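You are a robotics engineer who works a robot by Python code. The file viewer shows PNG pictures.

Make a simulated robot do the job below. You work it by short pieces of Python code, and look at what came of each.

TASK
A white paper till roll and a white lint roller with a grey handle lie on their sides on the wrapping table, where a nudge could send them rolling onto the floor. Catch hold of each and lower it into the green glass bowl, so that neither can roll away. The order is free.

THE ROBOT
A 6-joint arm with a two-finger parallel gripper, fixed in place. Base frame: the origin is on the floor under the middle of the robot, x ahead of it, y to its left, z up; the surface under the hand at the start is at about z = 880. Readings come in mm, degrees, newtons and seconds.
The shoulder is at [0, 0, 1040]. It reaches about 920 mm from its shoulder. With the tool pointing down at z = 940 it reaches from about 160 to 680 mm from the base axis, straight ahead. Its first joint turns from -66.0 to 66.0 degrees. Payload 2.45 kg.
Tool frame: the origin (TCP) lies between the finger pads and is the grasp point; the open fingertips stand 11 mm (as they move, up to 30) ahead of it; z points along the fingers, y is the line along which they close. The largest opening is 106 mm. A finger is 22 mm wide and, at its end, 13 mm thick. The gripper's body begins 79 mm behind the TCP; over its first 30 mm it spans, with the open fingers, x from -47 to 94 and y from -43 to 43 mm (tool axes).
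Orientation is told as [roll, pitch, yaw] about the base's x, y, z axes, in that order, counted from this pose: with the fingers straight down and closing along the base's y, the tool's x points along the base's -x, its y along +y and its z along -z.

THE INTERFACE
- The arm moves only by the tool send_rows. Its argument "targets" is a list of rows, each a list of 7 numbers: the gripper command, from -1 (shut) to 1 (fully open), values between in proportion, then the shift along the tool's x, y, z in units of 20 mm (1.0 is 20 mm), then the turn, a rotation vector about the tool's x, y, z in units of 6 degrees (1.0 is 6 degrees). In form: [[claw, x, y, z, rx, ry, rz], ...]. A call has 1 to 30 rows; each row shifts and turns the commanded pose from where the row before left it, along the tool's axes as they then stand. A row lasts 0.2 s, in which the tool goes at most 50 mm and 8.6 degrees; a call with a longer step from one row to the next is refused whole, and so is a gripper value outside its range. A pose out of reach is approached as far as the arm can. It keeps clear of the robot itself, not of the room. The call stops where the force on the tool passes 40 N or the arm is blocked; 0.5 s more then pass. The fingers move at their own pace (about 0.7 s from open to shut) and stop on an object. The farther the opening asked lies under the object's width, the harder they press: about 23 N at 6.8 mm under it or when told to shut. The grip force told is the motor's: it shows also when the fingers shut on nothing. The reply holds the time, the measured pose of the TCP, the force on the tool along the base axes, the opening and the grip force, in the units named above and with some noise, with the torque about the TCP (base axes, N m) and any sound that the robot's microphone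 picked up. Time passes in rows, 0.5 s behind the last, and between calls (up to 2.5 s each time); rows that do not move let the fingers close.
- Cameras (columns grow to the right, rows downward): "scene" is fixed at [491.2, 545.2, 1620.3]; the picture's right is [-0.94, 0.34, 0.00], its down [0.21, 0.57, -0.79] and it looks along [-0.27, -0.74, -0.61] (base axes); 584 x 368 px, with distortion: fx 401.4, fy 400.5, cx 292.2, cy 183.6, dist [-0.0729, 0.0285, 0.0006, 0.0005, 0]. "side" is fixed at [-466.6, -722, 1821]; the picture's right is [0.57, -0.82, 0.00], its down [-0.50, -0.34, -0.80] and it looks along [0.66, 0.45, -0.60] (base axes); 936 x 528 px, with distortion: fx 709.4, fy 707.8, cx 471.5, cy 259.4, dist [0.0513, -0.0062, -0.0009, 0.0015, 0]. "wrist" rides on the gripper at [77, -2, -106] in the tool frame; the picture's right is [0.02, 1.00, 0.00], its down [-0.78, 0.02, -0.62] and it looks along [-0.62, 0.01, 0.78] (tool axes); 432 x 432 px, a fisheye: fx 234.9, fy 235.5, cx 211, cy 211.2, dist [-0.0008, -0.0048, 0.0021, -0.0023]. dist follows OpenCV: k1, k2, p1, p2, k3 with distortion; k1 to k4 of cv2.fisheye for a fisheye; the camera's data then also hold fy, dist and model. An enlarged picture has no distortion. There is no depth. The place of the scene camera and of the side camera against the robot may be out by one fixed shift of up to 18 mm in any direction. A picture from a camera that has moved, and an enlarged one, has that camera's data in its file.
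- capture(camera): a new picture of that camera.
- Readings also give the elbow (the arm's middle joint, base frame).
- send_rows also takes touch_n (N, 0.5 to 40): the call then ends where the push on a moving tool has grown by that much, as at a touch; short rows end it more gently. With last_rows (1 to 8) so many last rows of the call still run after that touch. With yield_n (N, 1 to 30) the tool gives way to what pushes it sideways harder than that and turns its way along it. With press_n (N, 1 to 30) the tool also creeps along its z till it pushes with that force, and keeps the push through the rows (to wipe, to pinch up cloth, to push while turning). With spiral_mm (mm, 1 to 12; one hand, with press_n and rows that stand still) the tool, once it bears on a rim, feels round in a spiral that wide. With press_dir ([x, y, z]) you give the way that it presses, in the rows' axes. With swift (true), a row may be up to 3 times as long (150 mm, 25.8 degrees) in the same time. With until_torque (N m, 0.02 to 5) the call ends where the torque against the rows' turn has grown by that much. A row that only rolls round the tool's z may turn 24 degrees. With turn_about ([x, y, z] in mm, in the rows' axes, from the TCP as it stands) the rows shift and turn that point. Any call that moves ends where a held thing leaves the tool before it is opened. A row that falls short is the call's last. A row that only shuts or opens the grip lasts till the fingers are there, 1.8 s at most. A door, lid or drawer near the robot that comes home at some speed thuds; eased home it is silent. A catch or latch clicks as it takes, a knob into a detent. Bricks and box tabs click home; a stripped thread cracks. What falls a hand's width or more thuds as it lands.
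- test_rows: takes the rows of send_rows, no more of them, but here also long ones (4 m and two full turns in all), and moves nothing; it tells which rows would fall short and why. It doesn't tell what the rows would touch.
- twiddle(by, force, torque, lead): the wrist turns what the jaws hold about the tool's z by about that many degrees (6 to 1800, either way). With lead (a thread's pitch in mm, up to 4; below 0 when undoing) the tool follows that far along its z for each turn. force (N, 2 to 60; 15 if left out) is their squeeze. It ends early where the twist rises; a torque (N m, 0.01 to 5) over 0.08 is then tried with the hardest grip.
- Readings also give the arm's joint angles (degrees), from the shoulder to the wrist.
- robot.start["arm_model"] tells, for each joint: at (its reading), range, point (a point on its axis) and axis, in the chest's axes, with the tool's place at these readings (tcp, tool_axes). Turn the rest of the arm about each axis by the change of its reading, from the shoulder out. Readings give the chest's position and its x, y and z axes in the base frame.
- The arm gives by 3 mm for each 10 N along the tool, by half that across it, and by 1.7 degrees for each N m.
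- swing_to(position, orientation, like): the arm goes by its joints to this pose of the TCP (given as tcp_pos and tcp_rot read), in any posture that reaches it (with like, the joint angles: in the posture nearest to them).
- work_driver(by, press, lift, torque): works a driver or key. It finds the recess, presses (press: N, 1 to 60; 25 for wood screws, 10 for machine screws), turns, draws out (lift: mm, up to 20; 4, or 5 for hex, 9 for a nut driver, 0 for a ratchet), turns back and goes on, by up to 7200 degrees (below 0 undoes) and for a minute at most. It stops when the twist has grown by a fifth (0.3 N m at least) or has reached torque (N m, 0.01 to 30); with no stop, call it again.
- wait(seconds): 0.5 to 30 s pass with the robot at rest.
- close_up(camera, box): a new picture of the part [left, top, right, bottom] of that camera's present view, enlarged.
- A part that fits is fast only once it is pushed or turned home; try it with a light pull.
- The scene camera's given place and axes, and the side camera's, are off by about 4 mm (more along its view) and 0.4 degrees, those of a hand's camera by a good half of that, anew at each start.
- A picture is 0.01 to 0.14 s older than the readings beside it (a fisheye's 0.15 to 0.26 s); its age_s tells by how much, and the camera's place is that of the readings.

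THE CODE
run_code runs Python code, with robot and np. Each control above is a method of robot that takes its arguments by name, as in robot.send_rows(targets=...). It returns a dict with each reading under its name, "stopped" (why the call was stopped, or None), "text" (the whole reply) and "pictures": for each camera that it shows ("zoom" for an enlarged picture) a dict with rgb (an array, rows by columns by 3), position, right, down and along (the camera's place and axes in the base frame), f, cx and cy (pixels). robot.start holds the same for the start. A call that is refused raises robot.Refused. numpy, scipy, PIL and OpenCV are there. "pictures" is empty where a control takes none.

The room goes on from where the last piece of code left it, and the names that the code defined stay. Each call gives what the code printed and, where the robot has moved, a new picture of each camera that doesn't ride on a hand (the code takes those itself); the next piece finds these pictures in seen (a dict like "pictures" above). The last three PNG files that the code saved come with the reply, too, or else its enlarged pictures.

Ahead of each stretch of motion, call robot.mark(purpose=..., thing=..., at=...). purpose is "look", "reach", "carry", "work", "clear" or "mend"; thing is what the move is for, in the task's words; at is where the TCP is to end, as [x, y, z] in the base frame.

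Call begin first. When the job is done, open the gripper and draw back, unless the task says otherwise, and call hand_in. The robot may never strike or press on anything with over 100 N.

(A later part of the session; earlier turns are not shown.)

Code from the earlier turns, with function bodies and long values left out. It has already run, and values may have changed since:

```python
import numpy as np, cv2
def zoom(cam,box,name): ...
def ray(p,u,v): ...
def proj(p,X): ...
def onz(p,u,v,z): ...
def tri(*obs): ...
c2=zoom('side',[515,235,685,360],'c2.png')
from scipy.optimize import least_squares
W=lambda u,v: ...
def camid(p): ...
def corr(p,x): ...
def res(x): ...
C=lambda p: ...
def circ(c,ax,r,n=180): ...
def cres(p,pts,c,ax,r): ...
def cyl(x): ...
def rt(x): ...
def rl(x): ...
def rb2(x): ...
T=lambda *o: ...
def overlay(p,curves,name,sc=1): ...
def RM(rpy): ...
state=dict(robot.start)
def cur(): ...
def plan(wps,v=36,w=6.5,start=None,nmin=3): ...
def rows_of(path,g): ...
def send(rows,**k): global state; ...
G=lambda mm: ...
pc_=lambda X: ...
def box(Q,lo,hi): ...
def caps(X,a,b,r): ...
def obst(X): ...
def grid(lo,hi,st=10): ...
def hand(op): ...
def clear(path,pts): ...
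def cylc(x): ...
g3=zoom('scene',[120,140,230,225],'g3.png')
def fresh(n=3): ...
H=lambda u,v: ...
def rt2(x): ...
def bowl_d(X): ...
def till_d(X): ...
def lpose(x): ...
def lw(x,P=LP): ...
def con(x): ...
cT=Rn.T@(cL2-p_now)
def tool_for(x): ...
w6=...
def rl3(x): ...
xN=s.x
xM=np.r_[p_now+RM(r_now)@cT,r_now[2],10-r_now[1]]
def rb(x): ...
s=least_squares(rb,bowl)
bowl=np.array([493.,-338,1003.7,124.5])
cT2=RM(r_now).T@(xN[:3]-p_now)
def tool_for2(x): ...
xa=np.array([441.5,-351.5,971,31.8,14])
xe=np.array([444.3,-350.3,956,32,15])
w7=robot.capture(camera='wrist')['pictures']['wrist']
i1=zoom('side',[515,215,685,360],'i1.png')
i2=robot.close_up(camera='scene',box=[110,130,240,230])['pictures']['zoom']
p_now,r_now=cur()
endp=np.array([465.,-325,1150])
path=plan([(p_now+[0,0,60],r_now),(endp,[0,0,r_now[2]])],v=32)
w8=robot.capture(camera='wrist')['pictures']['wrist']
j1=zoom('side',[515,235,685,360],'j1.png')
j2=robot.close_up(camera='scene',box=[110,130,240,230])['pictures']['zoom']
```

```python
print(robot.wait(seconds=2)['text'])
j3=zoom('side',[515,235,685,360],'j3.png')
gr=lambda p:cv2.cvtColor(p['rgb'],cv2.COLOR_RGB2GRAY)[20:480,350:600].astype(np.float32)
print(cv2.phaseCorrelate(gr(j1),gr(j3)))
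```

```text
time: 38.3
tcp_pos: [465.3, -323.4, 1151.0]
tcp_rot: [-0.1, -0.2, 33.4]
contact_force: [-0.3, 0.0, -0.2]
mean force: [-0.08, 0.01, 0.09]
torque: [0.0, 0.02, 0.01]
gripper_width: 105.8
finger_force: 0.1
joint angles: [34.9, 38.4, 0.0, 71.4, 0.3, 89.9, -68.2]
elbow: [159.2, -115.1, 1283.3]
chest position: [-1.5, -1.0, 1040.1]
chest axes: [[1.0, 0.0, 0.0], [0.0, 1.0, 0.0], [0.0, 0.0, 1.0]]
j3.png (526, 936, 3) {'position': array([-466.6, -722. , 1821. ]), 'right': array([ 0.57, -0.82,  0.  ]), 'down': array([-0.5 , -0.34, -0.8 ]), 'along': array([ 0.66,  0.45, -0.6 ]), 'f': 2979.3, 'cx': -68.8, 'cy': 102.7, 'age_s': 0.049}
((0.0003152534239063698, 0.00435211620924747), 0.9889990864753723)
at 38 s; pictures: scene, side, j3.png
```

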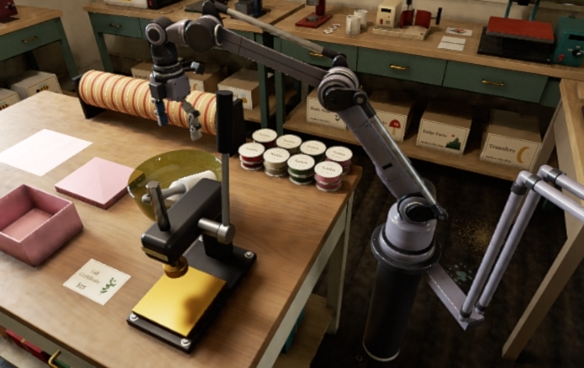

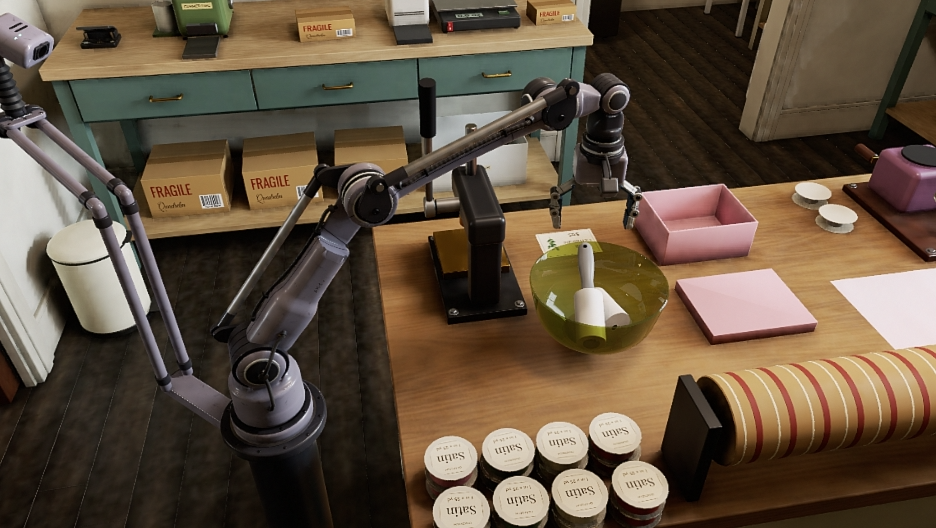

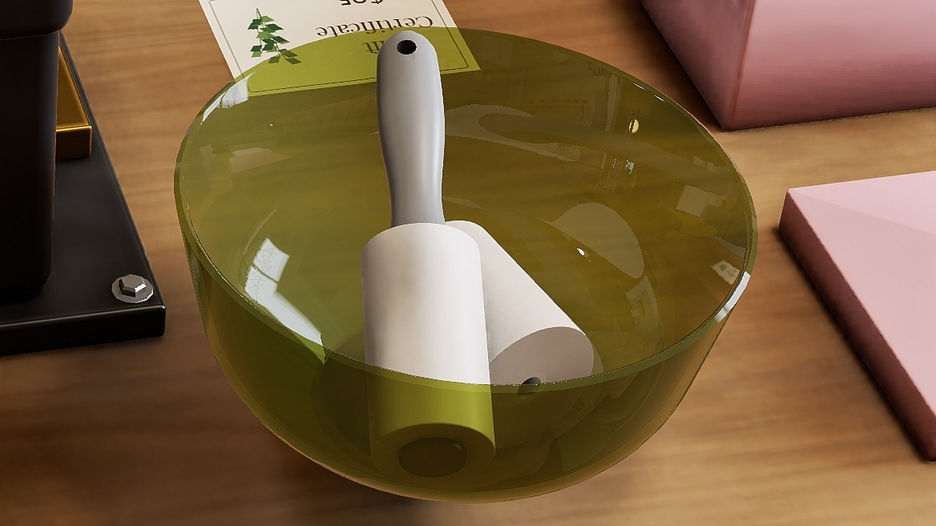

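Request:
hand_in()

```text
Handed in.
```

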